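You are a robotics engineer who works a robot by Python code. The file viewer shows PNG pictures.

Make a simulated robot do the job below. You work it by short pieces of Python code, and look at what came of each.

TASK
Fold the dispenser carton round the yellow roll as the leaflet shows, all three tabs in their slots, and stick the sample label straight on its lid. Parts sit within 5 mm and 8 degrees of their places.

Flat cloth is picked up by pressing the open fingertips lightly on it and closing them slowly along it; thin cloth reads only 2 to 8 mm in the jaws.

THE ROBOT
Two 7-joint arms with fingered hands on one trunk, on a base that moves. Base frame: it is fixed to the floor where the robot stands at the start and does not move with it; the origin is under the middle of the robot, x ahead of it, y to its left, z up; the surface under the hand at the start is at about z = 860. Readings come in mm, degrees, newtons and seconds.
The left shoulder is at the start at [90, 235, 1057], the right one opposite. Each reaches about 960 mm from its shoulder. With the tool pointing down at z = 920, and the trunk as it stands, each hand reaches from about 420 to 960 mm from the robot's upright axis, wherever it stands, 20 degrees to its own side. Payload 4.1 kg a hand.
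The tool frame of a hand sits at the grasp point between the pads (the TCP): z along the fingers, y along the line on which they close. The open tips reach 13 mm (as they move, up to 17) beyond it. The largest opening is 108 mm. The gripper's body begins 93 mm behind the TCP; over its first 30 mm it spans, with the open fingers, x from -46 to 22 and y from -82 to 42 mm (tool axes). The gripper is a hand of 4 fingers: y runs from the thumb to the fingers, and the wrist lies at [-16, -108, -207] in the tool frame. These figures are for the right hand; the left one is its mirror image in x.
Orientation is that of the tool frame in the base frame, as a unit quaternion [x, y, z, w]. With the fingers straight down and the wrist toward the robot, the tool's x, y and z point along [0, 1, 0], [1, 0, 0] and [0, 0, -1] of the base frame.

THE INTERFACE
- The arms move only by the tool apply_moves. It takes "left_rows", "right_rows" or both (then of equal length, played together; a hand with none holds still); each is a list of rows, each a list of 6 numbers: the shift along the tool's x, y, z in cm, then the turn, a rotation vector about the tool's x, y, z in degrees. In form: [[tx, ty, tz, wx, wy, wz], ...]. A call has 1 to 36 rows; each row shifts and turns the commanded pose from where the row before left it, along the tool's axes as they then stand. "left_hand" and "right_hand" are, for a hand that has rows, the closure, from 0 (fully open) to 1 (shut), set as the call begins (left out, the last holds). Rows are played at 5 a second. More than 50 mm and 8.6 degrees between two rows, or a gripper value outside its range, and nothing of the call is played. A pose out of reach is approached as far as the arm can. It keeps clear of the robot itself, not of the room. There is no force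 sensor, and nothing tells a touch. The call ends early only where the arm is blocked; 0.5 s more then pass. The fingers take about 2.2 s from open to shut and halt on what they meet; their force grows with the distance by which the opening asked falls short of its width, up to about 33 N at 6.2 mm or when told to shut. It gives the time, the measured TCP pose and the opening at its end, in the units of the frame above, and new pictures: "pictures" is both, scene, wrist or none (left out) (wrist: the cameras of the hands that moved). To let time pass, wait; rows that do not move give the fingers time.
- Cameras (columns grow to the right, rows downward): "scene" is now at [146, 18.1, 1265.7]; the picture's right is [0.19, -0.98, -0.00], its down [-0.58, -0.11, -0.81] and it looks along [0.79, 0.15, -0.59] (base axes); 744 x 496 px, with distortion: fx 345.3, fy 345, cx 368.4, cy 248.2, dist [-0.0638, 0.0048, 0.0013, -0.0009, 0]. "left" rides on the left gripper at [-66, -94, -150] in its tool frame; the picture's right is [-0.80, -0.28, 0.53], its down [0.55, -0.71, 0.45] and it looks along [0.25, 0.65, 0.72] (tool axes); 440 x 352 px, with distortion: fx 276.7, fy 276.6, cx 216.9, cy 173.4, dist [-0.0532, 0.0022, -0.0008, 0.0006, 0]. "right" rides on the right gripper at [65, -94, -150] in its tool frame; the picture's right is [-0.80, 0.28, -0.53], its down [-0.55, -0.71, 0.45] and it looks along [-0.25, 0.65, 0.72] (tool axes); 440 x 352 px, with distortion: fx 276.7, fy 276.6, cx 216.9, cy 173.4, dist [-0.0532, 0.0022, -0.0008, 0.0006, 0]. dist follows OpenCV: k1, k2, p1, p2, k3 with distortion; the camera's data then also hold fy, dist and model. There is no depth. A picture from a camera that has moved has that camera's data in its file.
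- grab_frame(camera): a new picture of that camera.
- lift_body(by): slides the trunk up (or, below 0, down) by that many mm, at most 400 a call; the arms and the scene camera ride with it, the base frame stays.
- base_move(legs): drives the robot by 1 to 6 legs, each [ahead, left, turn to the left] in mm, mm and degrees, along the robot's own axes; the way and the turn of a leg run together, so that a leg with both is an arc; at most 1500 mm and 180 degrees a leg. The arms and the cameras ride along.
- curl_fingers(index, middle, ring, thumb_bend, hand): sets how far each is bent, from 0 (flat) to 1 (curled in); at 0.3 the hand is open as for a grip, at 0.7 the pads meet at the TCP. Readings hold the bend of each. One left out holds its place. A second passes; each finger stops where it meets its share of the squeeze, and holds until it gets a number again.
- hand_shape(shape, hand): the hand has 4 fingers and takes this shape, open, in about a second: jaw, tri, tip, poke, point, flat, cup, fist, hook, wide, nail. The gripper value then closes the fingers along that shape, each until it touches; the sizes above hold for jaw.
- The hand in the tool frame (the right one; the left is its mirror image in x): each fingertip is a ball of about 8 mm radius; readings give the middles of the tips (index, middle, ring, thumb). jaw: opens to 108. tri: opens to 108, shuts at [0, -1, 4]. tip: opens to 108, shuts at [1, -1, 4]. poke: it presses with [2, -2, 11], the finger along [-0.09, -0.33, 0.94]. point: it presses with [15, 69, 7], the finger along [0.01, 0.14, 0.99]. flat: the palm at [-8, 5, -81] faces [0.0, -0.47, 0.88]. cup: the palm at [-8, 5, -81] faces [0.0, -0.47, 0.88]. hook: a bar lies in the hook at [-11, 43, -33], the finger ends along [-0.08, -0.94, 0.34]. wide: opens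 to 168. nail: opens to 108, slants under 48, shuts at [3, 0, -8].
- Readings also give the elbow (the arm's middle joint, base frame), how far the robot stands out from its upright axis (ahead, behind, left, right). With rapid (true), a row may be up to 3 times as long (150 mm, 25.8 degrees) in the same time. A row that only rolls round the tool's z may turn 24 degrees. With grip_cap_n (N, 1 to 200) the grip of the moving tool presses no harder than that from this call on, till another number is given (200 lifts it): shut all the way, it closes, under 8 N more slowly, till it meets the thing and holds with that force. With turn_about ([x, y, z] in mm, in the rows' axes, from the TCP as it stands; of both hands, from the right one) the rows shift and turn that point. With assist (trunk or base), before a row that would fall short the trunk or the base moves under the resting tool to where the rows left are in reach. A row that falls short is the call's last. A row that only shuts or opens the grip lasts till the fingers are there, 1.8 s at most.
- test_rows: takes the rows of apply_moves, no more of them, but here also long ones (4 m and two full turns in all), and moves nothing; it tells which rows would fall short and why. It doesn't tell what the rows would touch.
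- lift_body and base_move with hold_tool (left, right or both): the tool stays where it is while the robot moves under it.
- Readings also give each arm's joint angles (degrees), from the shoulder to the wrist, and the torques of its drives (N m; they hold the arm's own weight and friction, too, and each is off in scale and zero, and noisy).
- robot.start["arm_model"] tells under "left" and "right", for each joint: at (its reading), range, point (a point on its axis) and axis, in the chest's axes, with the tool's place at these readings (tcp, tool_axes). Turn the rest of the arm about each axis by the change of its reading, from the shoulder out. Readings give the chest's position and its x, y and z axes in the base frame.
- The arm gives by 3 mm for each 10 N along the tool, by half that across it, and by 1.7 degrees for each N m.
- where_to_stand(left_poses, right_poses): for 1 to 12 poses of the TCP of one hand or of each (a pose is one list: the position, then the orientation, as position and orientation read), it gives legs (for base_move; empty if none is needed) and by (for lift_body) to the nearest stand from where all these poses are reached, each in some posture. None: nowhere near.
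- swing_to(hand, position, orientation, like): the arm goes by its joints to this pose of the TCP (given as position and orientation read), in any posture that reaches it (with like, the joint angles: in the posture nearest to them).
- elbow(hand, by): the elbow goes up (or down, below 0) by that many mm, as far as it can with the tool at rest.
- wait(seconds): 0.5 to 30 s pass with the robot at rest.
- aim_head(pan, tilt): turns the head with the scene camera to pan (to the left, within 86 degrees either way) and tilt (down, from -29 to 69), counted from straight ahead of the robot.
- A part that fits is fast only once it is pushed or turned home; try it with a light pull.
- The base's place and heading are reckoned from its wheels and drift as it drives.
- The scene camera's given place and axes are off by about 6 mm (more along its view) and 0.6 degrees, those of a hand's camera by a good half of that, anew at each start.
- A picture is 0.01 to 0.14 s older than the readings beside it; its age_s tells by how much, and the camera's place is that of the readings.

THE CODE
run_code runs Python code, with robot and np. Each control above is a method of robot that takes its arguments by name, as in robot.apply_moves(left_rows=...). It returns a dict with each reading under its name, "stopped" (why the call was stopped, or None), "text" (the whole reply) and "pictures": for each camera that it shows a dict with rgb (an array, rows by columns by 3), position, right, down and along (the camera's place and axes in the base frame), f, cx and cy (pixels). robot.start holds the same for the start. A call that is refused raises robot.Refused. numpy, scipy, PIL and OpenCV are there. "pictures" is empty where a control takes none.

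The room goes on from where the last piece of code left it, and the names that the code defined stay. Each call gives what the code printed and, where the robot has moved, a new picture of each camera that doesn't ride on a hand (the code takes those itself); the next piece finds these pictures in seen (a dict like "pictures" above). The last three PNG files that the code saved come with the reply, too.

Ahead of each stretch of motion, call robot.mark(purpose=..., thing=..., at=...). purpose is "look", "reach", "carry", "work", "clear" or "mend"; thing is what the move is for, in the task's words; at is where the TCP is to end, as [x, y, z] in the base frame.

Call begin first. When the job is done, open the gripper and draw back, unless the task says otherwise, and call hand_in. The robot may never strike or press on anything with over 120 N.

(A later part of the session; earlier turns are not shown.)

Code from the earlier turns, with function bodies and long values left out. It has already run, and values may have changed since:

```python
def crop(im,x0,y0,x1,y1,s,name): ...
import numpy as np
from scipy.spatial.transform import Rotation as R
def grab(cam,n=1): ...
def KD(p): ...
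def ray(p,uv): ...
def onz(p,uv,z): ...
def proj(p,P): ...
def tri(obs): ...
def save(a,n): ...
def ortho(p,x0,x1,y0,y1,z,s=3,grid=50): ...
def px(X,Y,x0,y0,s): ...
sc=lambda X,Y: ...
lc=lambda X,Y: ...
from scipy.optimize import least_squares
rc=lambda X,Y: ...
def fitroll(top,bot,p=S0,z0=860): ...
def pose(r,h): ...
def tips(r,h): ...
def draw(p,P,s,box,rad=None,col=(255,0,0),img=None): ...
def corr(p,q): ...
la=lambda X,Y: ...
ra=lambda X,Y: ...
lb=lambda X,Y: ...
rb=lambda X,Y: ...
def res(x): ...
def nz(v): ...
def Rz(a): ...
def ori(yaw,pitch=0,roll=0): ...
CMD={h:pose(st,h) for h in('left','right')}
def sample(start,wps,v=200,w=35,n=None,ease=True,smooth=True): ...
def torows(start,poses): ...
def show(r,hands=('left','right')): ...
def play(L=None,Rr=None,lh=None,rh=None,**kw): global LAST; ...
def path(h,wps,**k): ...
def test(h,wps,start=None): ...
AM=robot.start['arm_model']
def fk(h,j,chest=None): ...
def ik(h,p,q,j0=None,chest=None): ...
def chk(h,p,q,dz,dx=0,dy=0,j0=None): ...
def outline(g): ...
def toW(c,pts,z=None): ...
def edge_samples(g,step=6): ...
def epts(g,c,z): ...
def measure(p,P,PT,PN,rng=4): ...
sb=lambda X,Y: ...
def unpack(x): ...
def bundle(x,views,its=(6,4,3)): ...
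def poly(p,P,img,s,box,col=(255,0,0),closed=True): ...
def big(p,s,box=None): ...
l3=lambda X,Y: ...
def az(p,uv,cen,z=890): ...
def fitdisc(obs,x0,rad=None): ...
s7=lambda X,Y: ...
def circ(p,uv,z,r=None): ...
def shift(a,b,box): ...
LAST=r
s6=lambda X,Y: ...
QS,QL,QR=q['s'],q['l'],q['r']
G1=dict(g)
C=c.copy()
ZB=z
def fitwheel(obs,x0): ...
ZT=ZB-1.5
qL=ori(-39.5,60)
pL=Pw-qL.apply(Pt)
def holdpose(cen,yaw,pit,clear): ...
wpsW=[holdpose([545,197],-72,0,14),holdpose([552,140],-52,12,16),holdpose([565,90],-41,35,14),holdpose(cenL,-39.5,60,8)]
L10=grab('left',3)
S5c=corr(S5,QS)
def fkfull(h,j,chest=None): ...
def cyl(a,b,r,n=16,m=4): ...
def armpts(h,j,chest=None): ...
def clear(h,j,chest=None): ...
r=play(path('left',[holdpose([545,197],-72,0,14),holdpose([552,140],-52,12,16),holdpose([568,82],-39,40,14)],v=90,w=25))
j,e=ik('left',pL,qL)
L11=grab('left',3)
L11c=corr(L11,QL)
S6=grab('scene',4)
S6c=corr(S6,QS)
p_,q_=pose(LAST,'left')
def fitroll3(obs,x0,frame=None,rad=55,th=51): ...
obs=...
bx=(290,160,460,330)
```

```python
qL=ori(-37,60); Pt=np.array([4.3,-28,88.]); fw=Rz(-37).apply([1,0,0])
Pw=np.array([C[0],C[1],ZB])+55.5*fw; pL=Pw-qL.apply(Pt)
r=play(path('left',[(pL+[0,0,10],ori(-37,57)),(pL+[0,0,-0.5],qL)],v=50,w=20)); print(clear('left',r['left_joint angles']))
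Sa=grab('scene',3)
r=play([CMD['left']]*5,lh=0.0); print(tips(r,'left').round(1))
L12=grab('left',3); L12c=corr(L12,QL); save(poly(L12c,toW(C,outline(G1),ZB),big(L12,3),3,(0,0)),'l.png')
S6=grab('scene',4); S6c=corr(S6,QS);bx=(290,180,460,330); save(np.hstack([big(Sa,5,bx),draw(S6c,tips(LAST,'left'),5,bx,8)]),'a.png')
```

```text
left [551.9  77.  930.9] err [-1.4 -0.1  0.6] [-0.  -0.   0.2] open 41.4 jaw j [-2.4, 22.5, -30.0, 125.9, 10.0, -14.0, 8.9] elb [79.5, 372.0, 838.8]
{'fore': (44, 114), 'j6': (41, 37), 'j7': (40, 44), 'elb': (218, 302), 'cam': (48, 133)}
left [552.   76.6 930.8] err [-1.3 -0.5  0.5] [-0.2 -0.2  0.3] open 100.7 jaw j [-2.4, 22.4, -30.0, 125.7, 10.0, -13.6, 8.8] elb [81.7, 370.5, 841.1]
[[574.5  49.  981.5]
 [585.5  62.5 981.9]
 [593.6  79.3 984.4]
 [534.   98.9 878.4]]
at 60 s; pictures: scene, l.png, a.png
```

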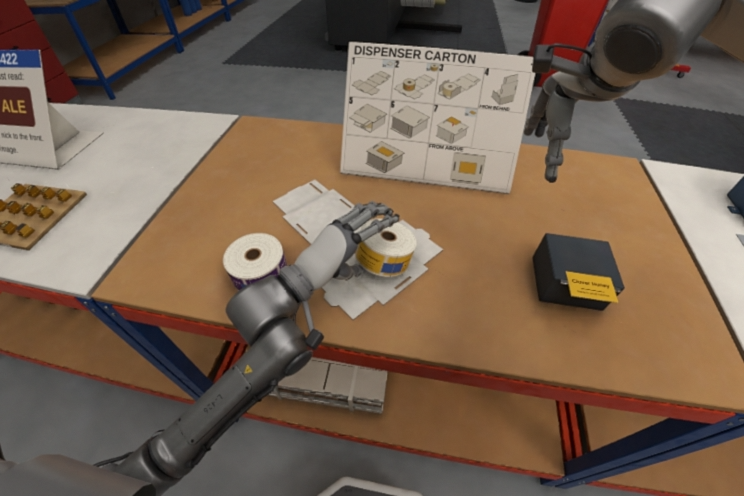

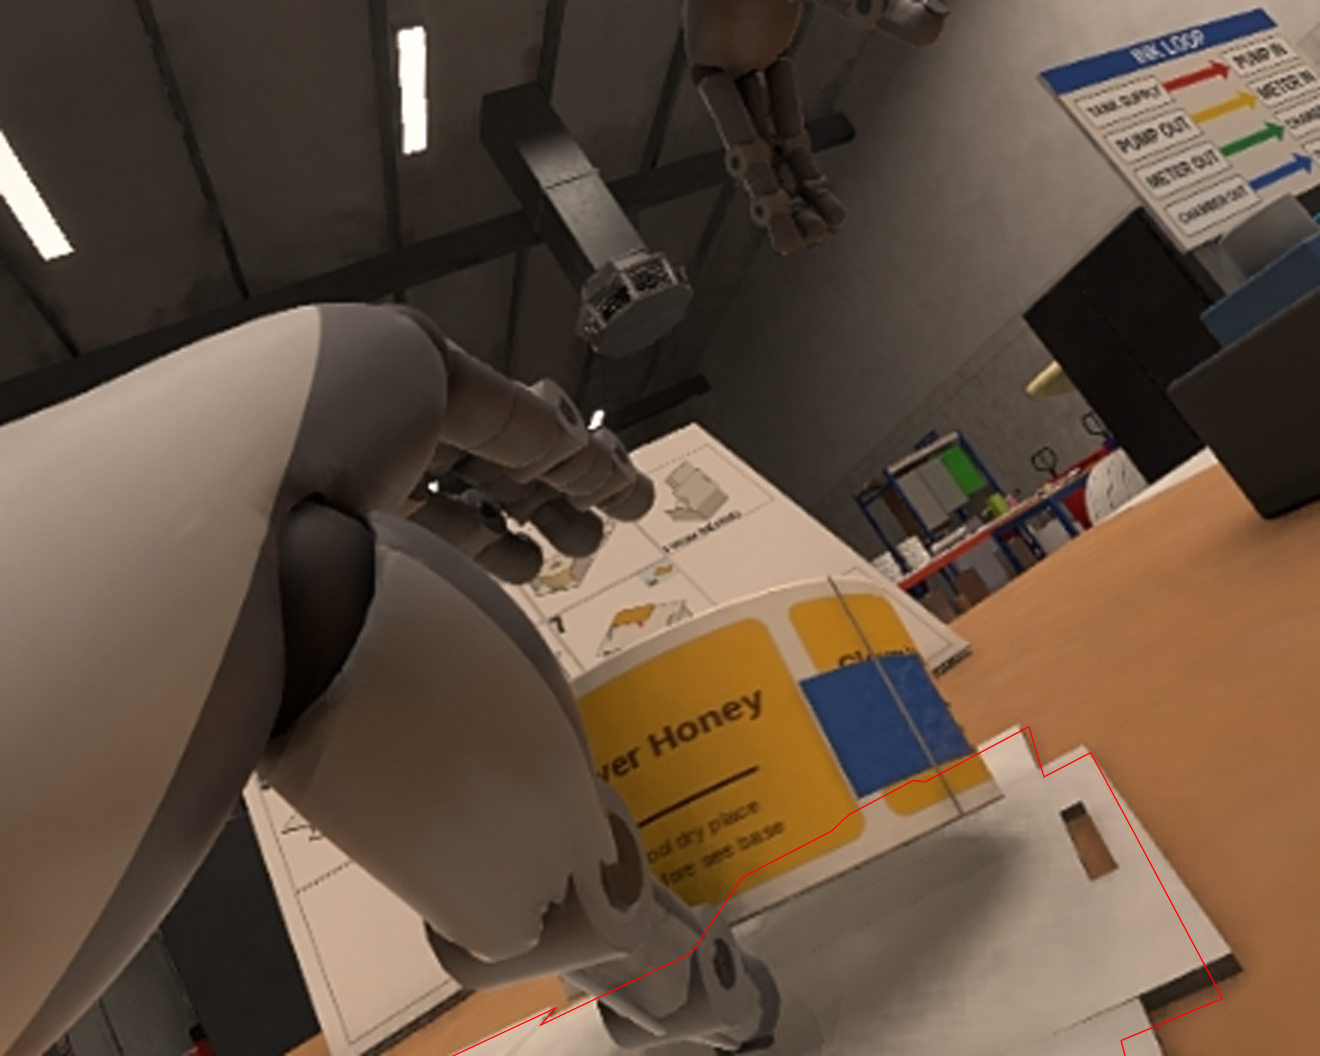

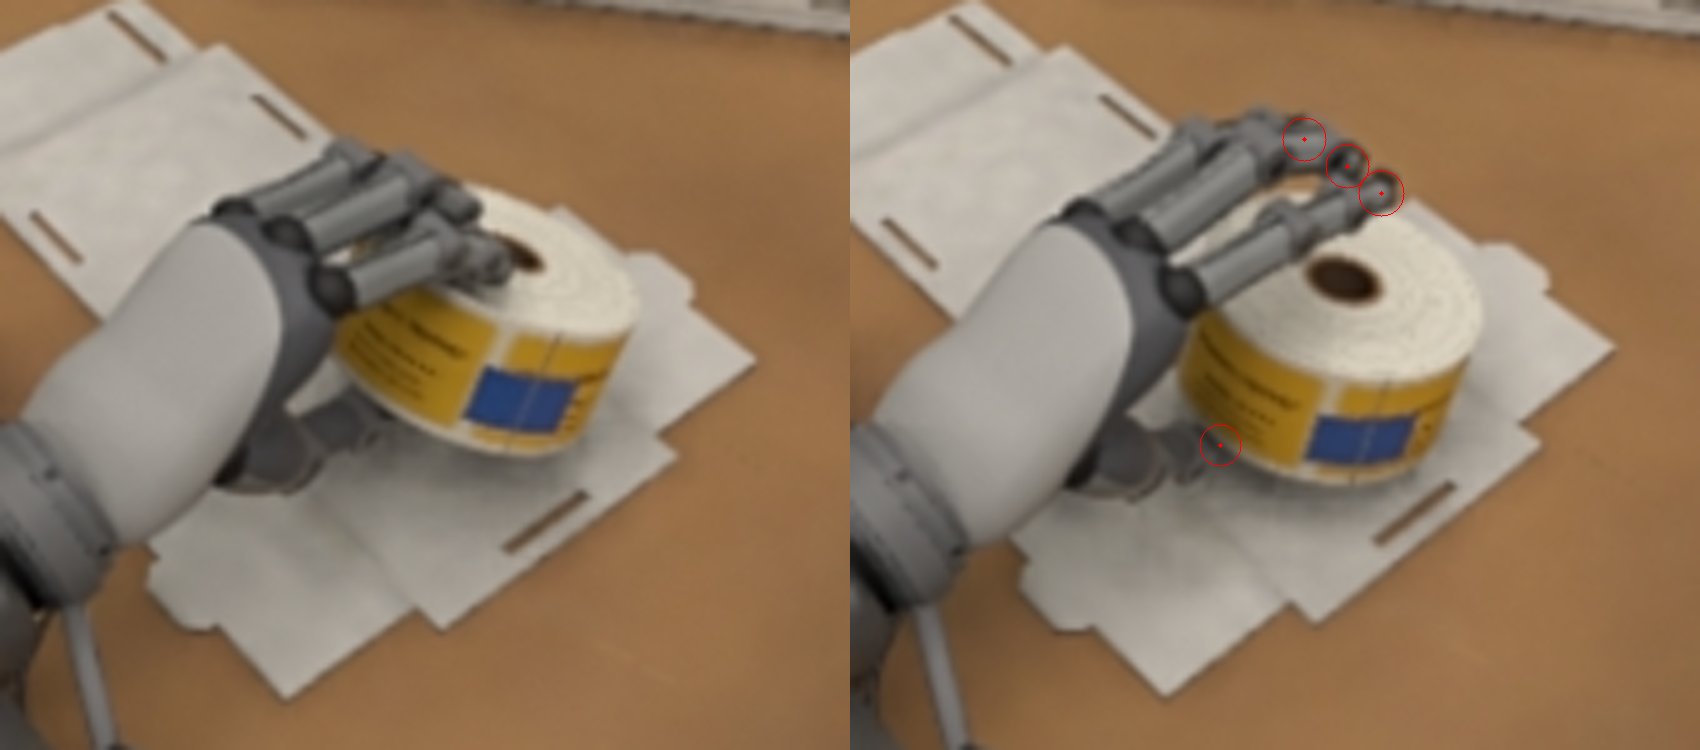

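```python
p0=CMD['left'][0]
r=play(path('left',[(p0-18*fw+[0,0,-4],qL),(p0-40*fw+[0,0,-4],qL)],v=55)); print(tips(r,'left').round(1))
L12=grab('left',3); L12c=corr(L12,QL); save(poly(L12c,toW(C,outline(G1),ZB),big(L12,3),3,(0,0)),'l.png')
S6=grab('scene',4); S6c=corr(S6,QS);bx=(260,160,460,330); save(poly(S6c,toW(C,outline(G1),ZB),draw(S6c,tips(LAST,'left'),6,bx,8),6,bx),'a.png')
```

```text
left [520.3  98.6 927.6] err [-1.  -2.6  1.3] [-0.2 -0.2  0.3] open 106.0 jaw j [-7.6, 26.0, -29.5, 129.6, 10.2, -11.3, 9.1] elb [41.2, 390.8, 851.2]
[[542.8  71.  978.3]
 [553.8  84.5 978.7]
 [561.9 101.3 981.2]
 [501.6 120.6 872.5]]
at 63 s; pictures: scene, l.png, a.png
```

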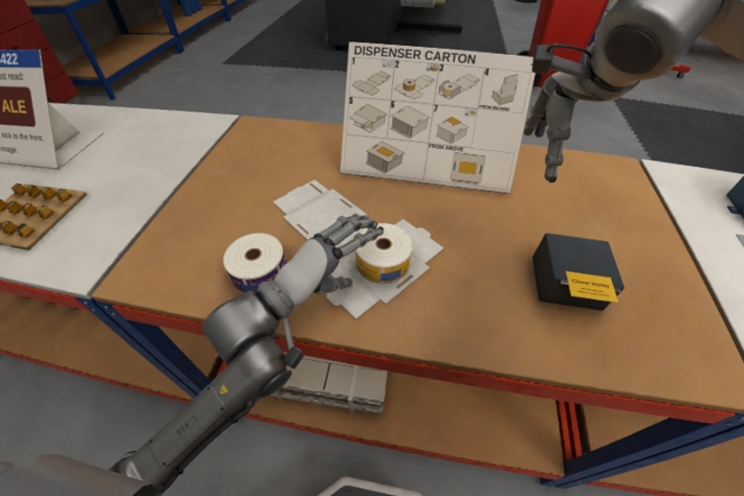

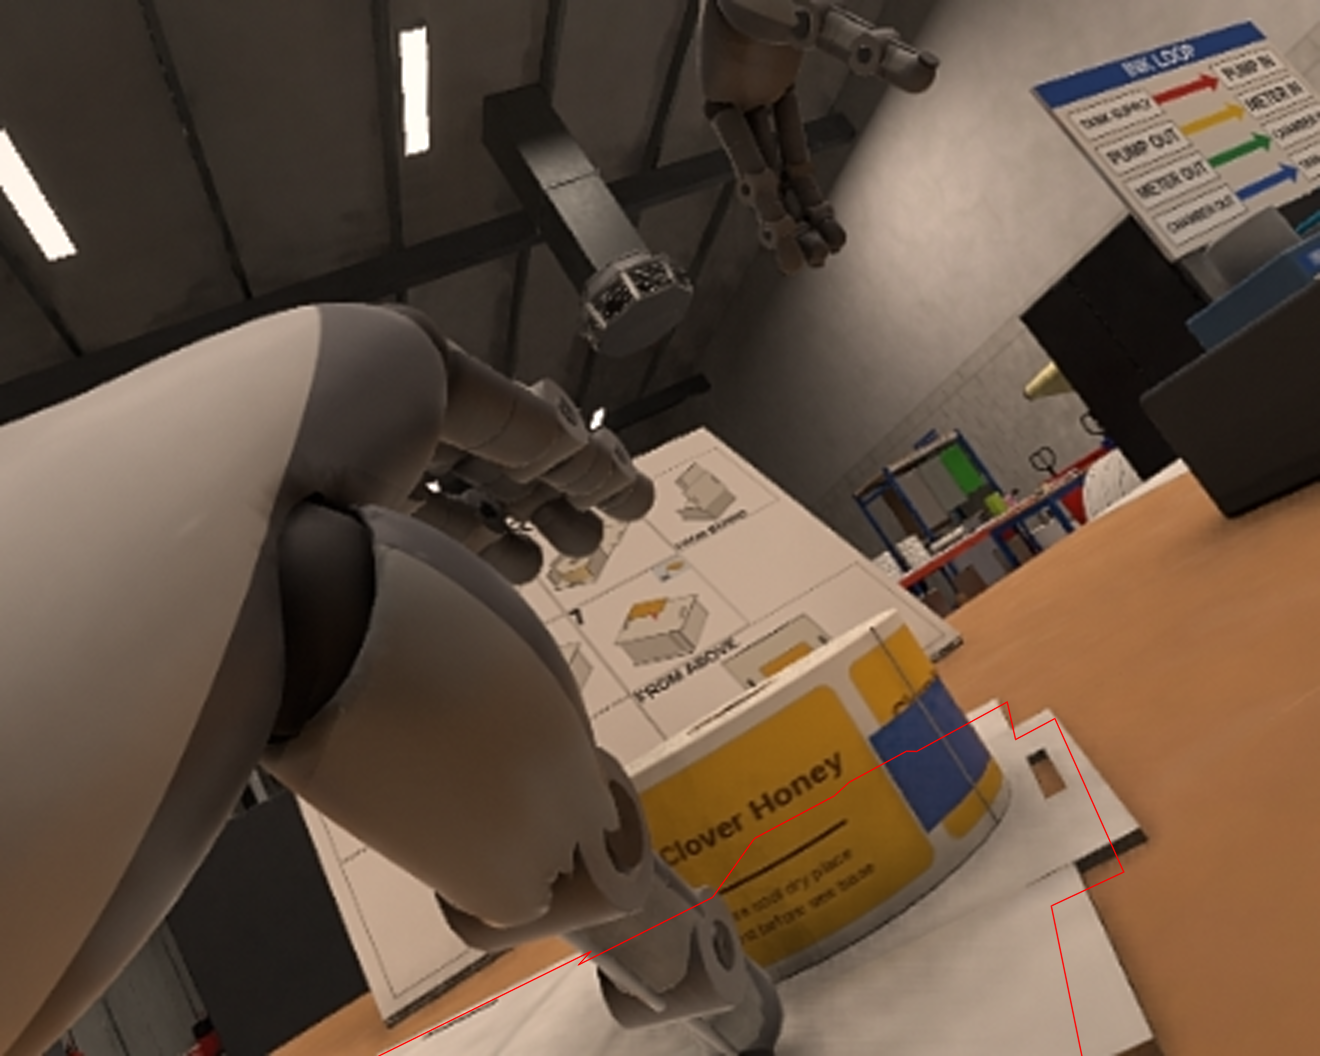

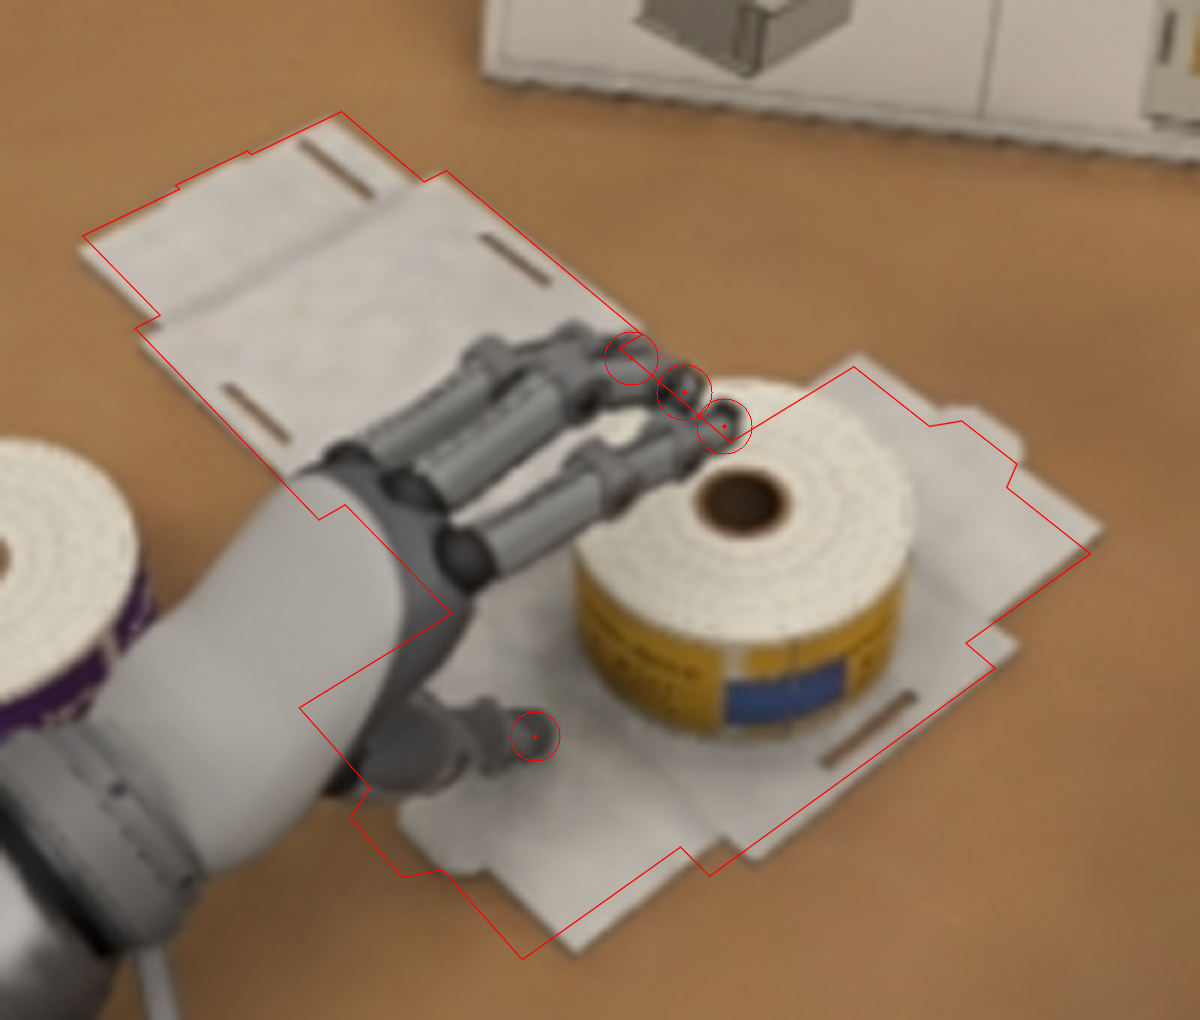

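```python
def fitblank(ps,c0,its=(9,6,3),sel=None):
    c=np.array(c0,float)
    for rng in its:
        E=epts(G1,c,ZB); M=[measure(p,*E,rng=rng) for p in ps]
        def res(c):
            P=epts(G1,c,ZB)[0]; o=[]
            for p,m in zip(ps,M):
                if m is None: continue
                e=((proj(p,P[m[0]])-m[1])*m[2]).sum(1)
                if sel is not None: e=e[sel[m[0]]]
                o.append(e)
            return np.concatenate(o)
        s=least_squares(res,c,loss='cauchy',f_scale=.7); c=s.x
    print('blank',c.round(1),len(s.fun),np.median(np.abs(s.fun)).round(2)); return c
def toC(c,P):
    P=np.atleast_2d(P); t=np.radians(c[2]); d=P[:,:2]-c[:2]
    return np.c_[d@[np.sin(t),-np.cos(t)],d@[np.cos(t),np.sin(t)],P[:,2]-ZT]
C=fitblank([S6c],[568,67,53.5])
s6=lambda X,Y:px(X,Y,260,160,6)
for zz in(913,915): 
    h=onz(S6c,s6(742,503),zz); print(h.round(1),toC(C,h).round(1))
cc=circ(S6c,[s6(*a) for a in [(575,540),(620,607),(740,643),(850,620),(905,560),(912,490),(870,420),(770,378)]],914); print(cc,toC(C,np.r_[cc[0][:2],914]))
cc=circ(S6c,[s6(*a) for a in [(585,655),(640,715),(740,742),(830,725),(885,675)]],ZB,r=55); print(cc,toC(C,np.r_[cc[0][:2],914]))
save(poly(S6c,toW(C,outline(G1),ZB),big(S6,6,bx),6,bx),'a.png')
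```

```text
blank [567.4  68.6  53.5] 132 0.06
[[573.   68.4 913. ]] [[ 4.6  3.2 52. ]]
[[571.2  68.2 915. ]] [[ 3.3  2.  54. ]]
(array([572.3,  68.6,  55.5]), np.float64(1.47)) [[ 3.97109969  2.93993707 52.95201102]]
(array([572.1,  67.5,  55. ]), np.float64(0.57)) [[ 4.46468987  1.93675776 52.95201102]]
at 63 s; pictures: a.png
```

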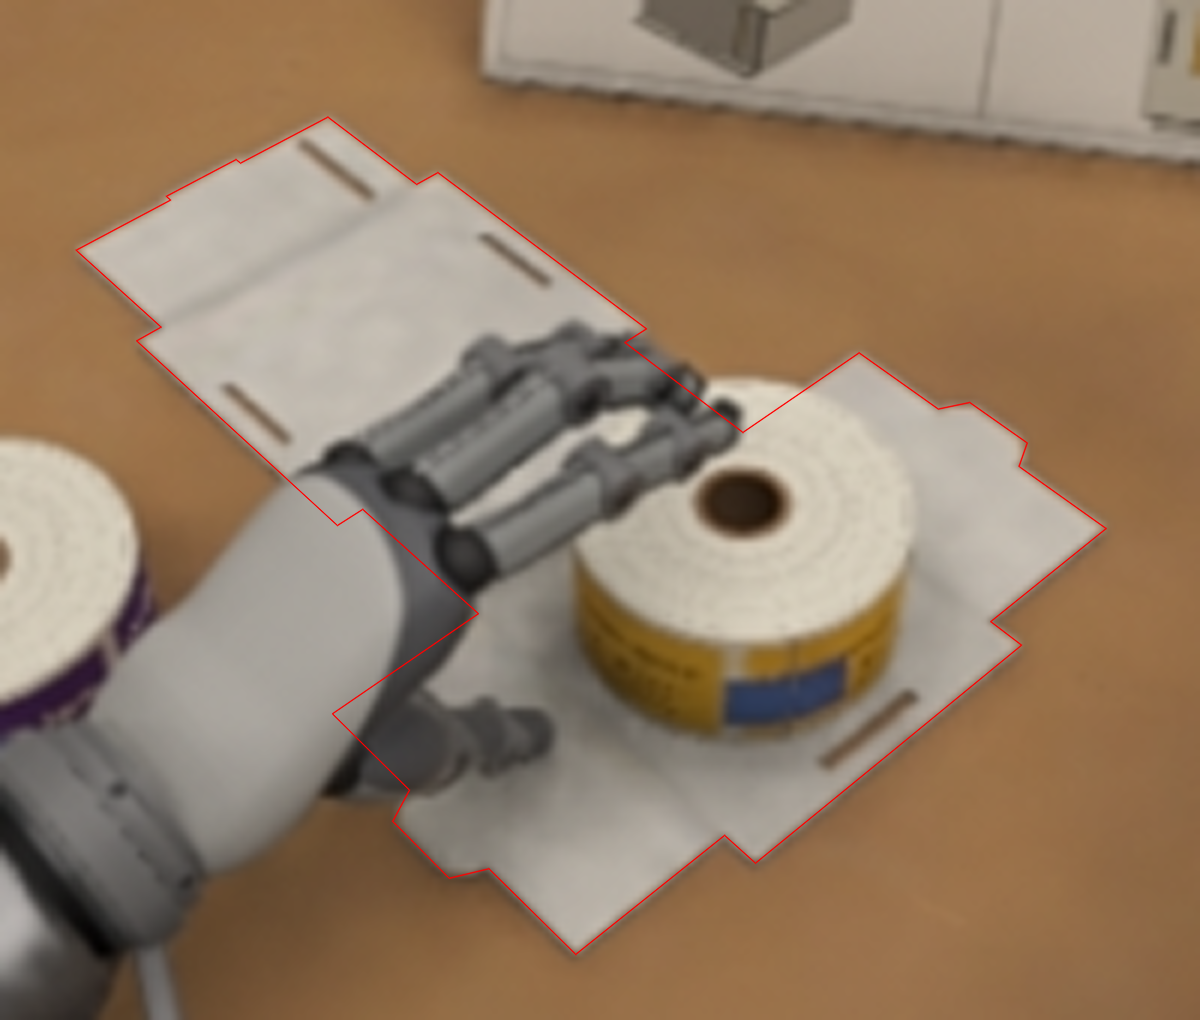

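```python
yawC=C[2]-90
ea=Rz(yawC).apply([1,0,0]); eu=Rz(C[2]).apply([1,0,0])
def W(a,u,z): return toW(C,[(a,u,z)])[0]
robot.mark(purpose="reach",thing="carton's left side wall",at=[float(v) for v in W(-115,0,15)])
wps=[(CMD['left'][0]-12*ea+[0,0,25],ori(yawC,52)),(W(-112,0,70),ori(yawC,12))]
test('left',wps+[(W(-115,0,12),ori(yawC,10))])
r=play(path('left',wps,v=120,w=35))
r=robot.hand_shape(shape="nail",hand="left"); LAST=r; print(r['left_fingertips'])
r=play(path('left',[(W(-115,0,40),ori(yawC,10))],n=7),lh=1-36/108,grip_cap_n=8); print(r['left_fingertips'],r['left_bend'])
L13=grab('left',4); L13c=corr(L13,QL); save(poly(L13c,toW(C,outline(G1),ZB),draw(L13c,tips(LAST,'left'),3,(0,0,440,352),8),3,(0,0)),'l.png')
S7=grab('scene',4); S7c=corr(S7,QS);bx=(240,190,440,340); save(poly(S7c,toW(C,outline(G1),ZB),draw(S7c,tips(LAST,'left'),6,bx,8),6,bx),'a.png')
```

```text
every row is in reach
left fingertips at the last pose, as now bent (base frame): [[517.0, 93.0, 881.0], [529.0, 107.0, 880.0], [539.0, 121.0, 884.0], [430.0, 177.0, 861.0]]
left [476.3 135.5 931.8] err [-1.   0.3  0.8] [-0.1 -0.2  0.3] open 106.3 jaw j [70.3, 74.3, -104.9, 144.6, 0.0, -47.8, 89.6] elb [309.0, 553.1, 1222.8]
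[[-0.8, 62.0, 3.9], [9.2, -3.1, -48.8], [27.4, -7.7, -57.8], [6.5, -61.8, 2.9]]
left [473.6 136.1 903.3] err [-1.3 -0.9  2.3] [-0.1 -0.1  0.3] open 39.9 nail j [68.9, 71.9, -107.0, 142.2, -1.8, -48.1, 90.3] elb [317.5, 545.5, 1209.0]
[[-0.7, 27.2, -8.2], [10.2, -4.4, -50.4], [27.2, -8.5, -59.3], [1.4, -29.3, -8.6]] [0.63, 0.93, 0.95, 0.31]
at 69 s; pictures: scene, l.png, a.png
```

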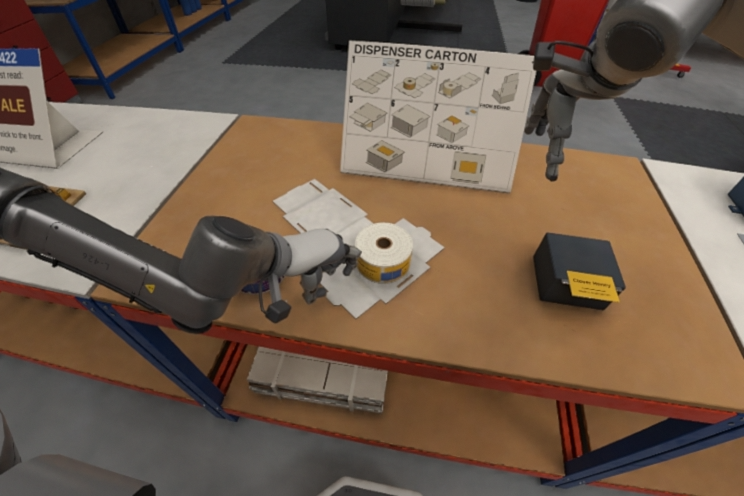

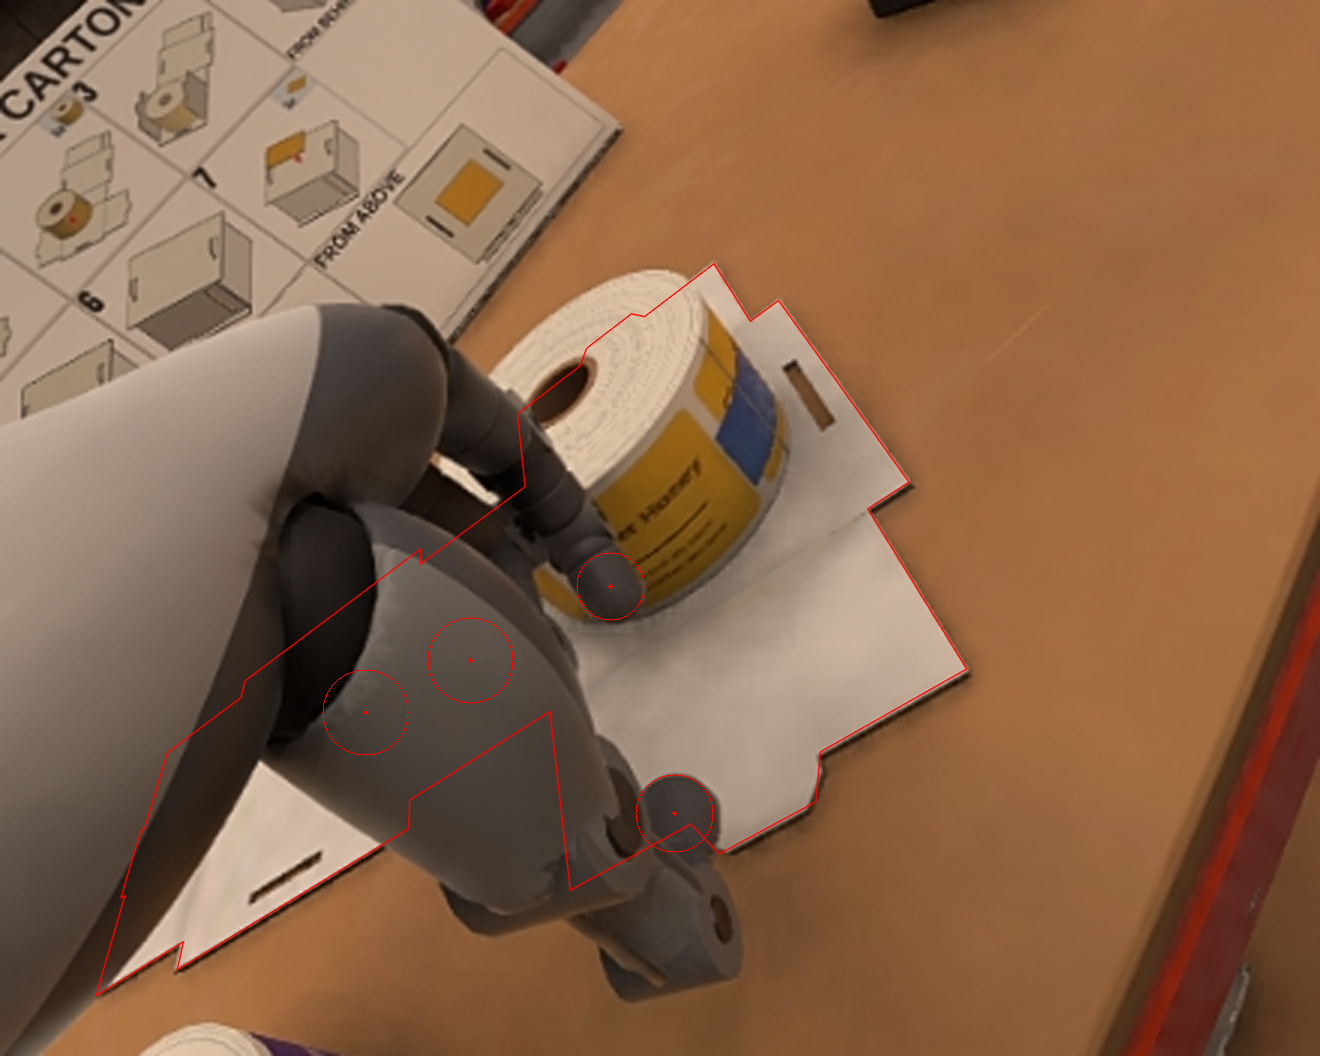

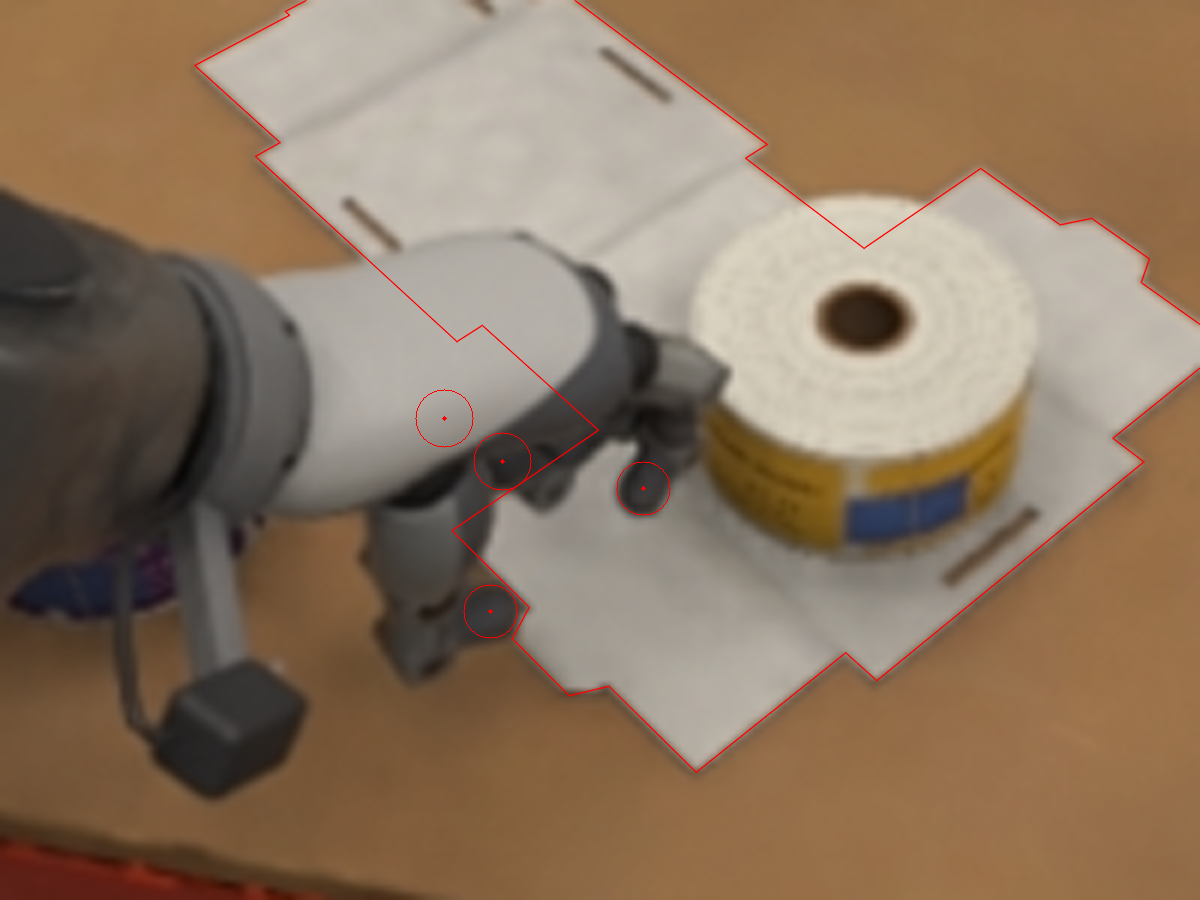

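```python
p_,q_=pose(LAST,'left'); s6=lambda X,Y:px(X,Y,240,190,6)
toT=lambda X:q_.inv().apply(X-p_).round(1)
for nm,a,b in [('IP side',(720,918),(432,668)),('MCP side',(622,812),(438,606)),('ball',(679,812),(490,614)),('index',(611,588),(645,490))]:
    X,e=tri([(L13c,l3(*a)),(S7c,s6(*b))]); print(nm,toT(X),e)
save(big(L13,10,(180,230,270,345)),'l.png')
save(big(S7,14,(290,240,370,312)),'a.png')
print(fitblank([L13c],C,its=(4,3)),fitblank([S7c],C,its=(4,3)))
```

```text
IP side [ -3.8 -52.3 -14.7] [np.float64(0.2), np.float64(0.2)]
MCP side [-11.3 -43.9 -50.5] [np.float64(0.2), np.float64(0.2)]
ball [  0.1 -29.8  -9. ] [np.float64(0.0), np.float64(0.0)]
index [-0.3 27.8 -5.9] [np.float64(0.4), np.float64(0.4)]
blank [566.6  68.8  53.4] 71 0.08
blank [567.4  68.5  53.5] 141 0.07
[566.59475845  68.77529759  53.4032032 ] [567.35707636  68.53049723  53.50852588]
at 69 s; pictures: l.png, a.png
```

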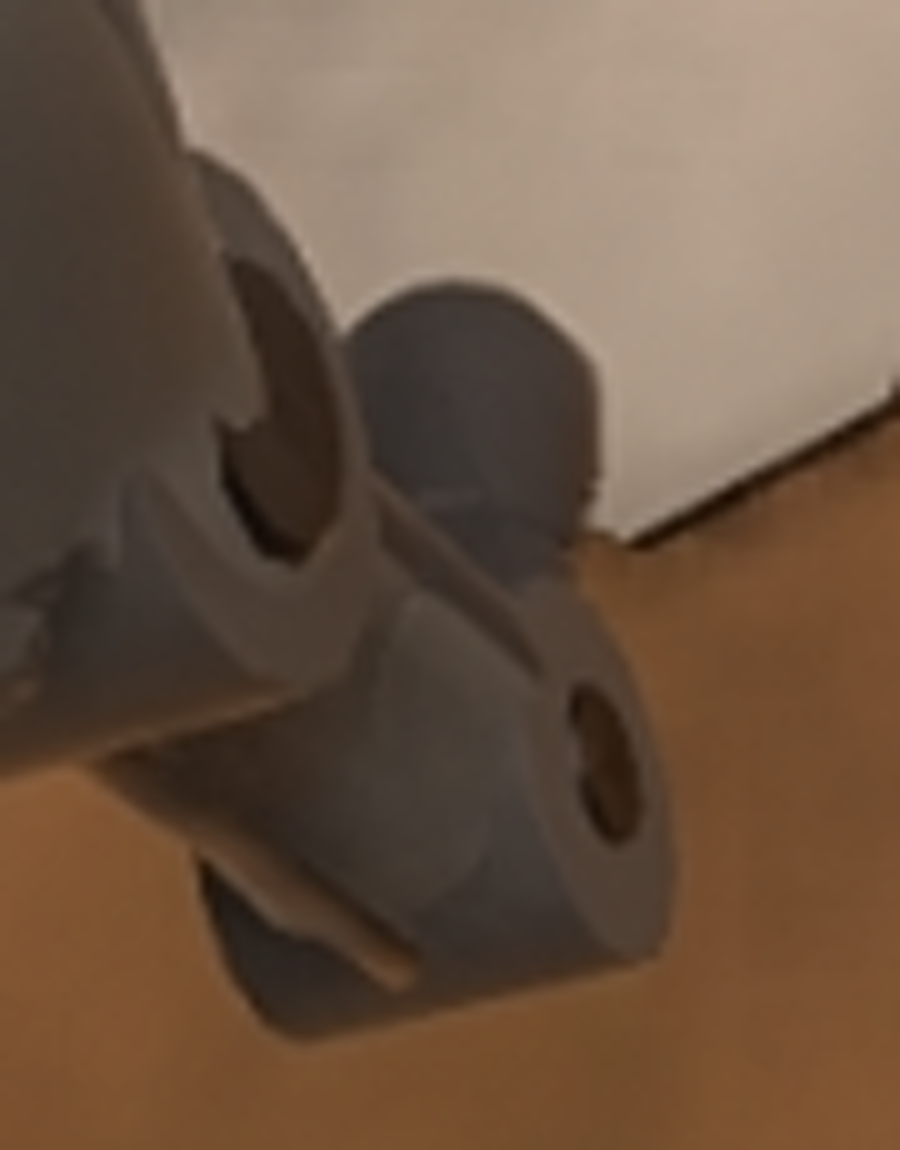

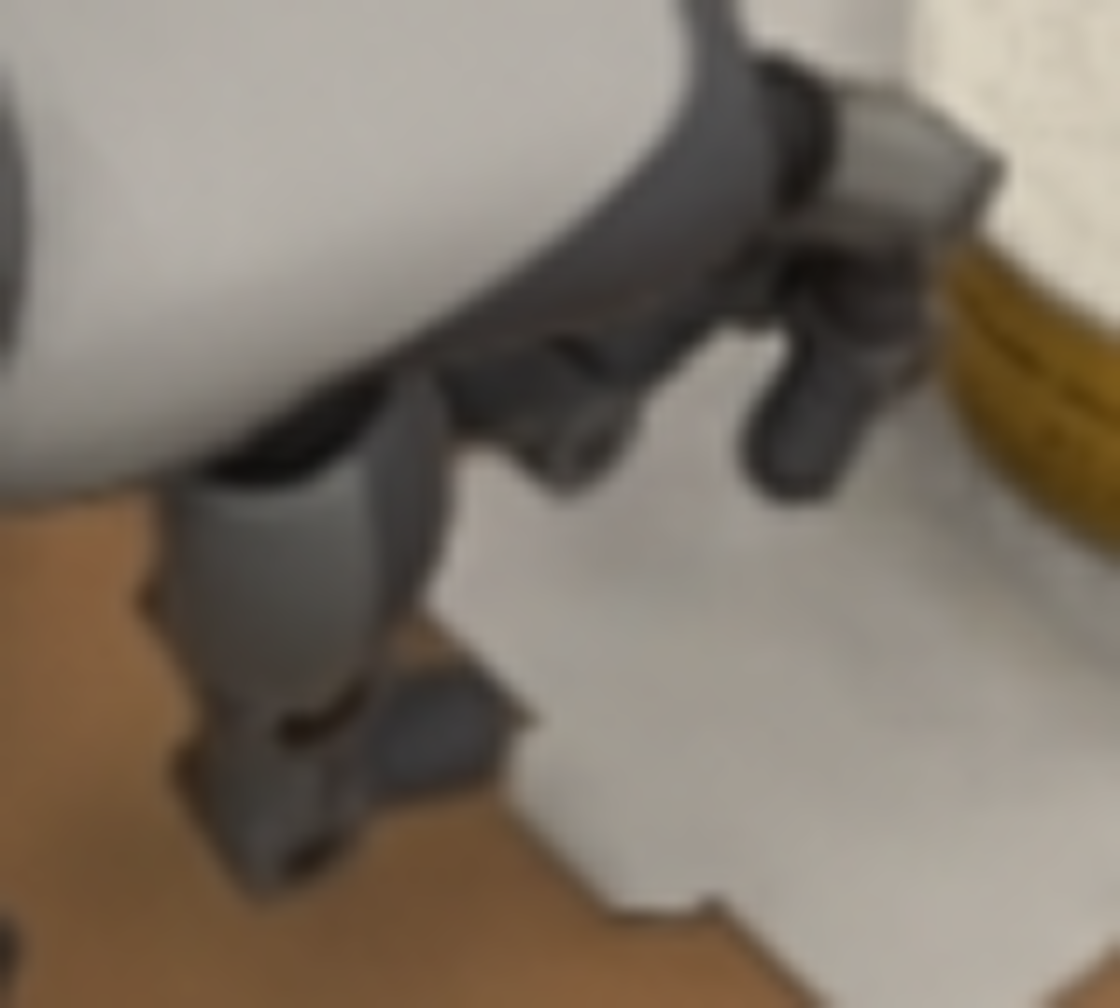

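```python
C=np.array([567.0,68.7,53.5]); ZT=860.0
r=robot.curl_fingers(index=0.95,hand="left"); LAST=r; print(r['left_fingertips'],r['left_bend'])
qN=ori(yawC,1); TH=np.array([0.8,-29.5,-9])
def thumb_at(a,u,z,q=None): q=q or qN; return W(a,u,z)-q.apply(TH),q
r=play(path('left',[thumb_at(-145,0,18),thumb_at(-144,0,5.5)],v=35)); print(toC(C,tips(r,'left')).round(1),r['left_joint torques'])
L14=grab('left',4); L14c=corr(L14,QL); save(poly(L14c,toW(C,outline(G1),ZB),draw(L14c,tips(LAST,'left'),3,(0,0,440,352),8),3,(0,0)),'l.png')
S7=grab('scene',4); S7c=corr(S7,QS);bx=(270,230,400,340); save(poly(S7c,toW(C,outline(G1),ZB),draw(S7c,tips(LAST,'left'),8,bx,8),8,bx),'a.png')
```

```text
[[-6.1, 11.7, -12.3], [10.2, -4.4, -50.4], [27.2, -8.5, -59.3], [0.9, -27.1, -8.8]] [0.73, 0.93, 0.95, 0.27]
left [471.1 133.6 859.9] err [-3.5 -2.5  2.9] [ 0.1 -0.2  0.3] open 12.1 fingers j [72.0, 66.2, -110.1, 138.6, 9.4, -49.3, 86.5] elb [345.7, 519.5, 1201.8]
[[-126.7   -7.7   30.3]
 [-121.1    5.1   50.2]
 [-125.5   22.1   59.1]
 [-143.    -4.1    8.2]] [15.15, 4.75, 5.03, 2.27, -0.67, -0.04, -0.15]
at 72 s; pictures: scene, l.png, a.png
```

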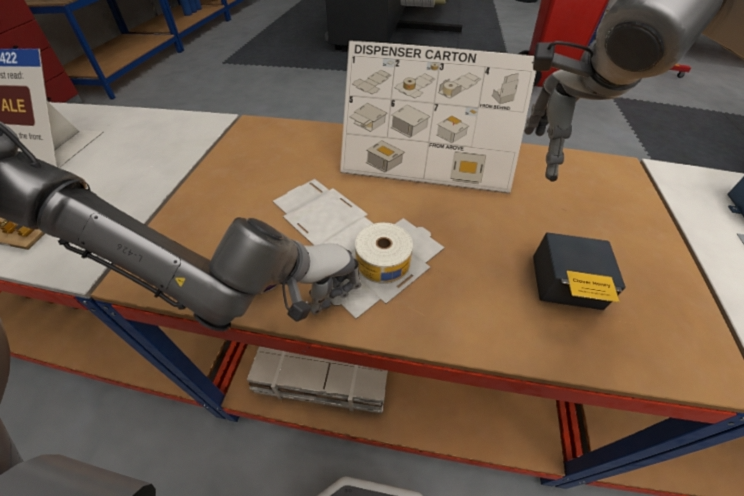

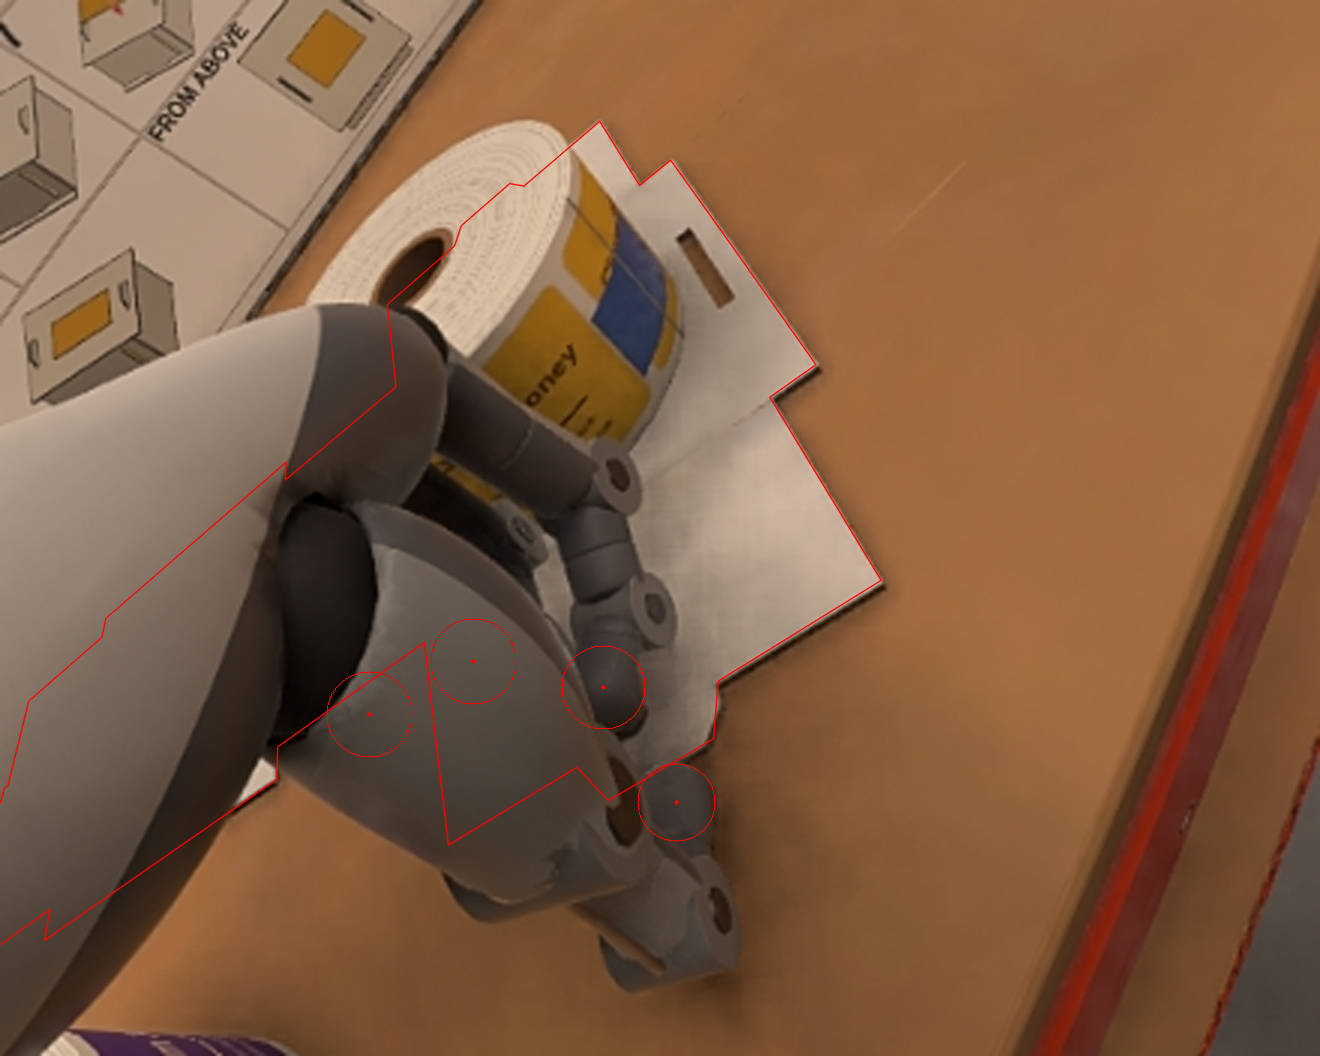

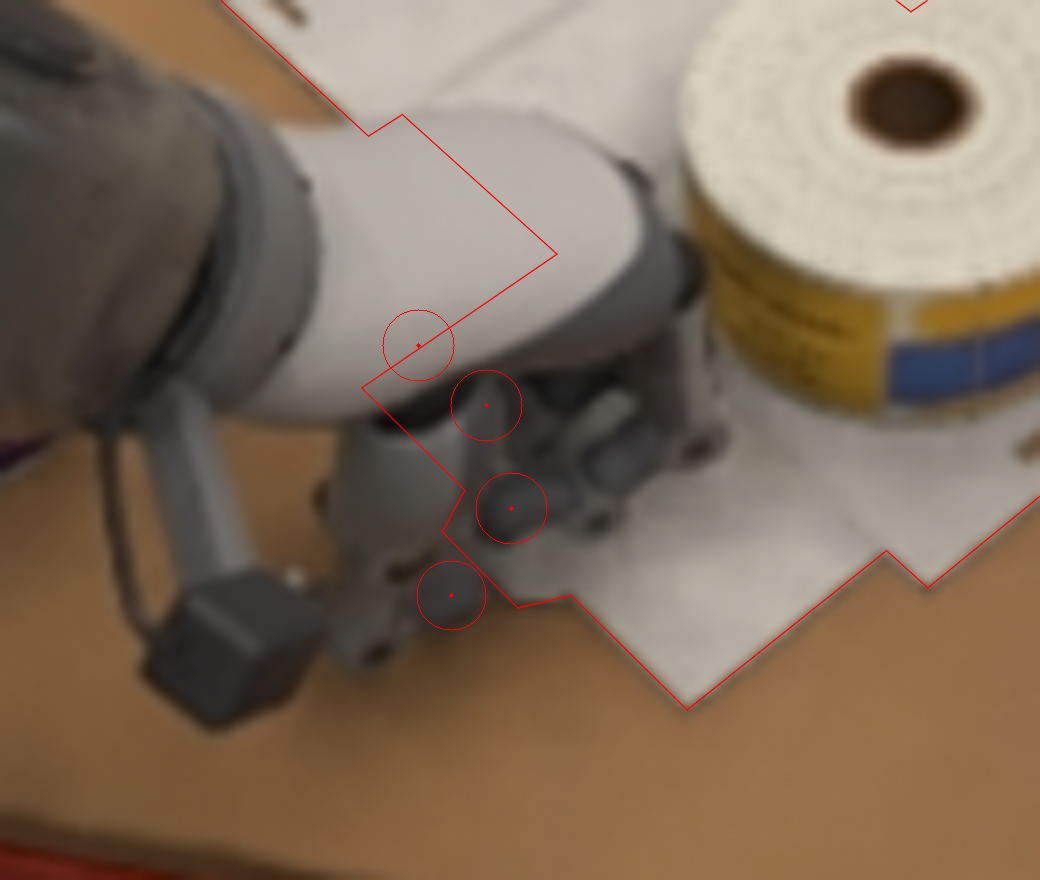

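```python
robot.mark(purpose="work",thing="carton's left side wall",at=[float(v) for v in W(-40,0,53)])
r=play(path('left',[thumb_at(-143,2,3.0),thumb_at(-132,2,3.0)],v=14)); print(toC(C,tips(r,'left')).round(1),r['left_joint torques'])
def look(hand='left',bx=(270,200,450,340),s=7,outl=True):
    global Lp,Sp
    Lp=corr(grab(hand,4),QL if hand=='left' else QR); im=big(Lp,3)
    if outl: im=poly(Lp,toW(C,outline(G1),ZB),im,3,(0,0))
    save(im,'l.png')
    Sp=corr(grab('scene',4),QS); im=big(Sp,s,bx)
    if outl: im=poly(Sp,toW(C,outline(G1),ZB),im,s,bx)
    save(im,'a.png')
look()
```

```text
left [482.6 127.8 859.3] err [-2.8 -2.7  4.8] [0.2 0.2 0.1] open 25.6 fingers j [72.8, 64.2, -110.7, 135.8, 10.2, -47.9, 87.0] elb [356.8, 512.1, 1212.6]
[[-119.9   -6.8   45.8]
 [-108.     7.4   49.7]
 [-112.3   24.4   58.5]
 [-135.5   -1.9    8.9]] [14.99, 4.67, 4.96, 1.29, -0.67, -0.06, -0.13]
at 74 s; pictures: scene, l.png, a.png
```

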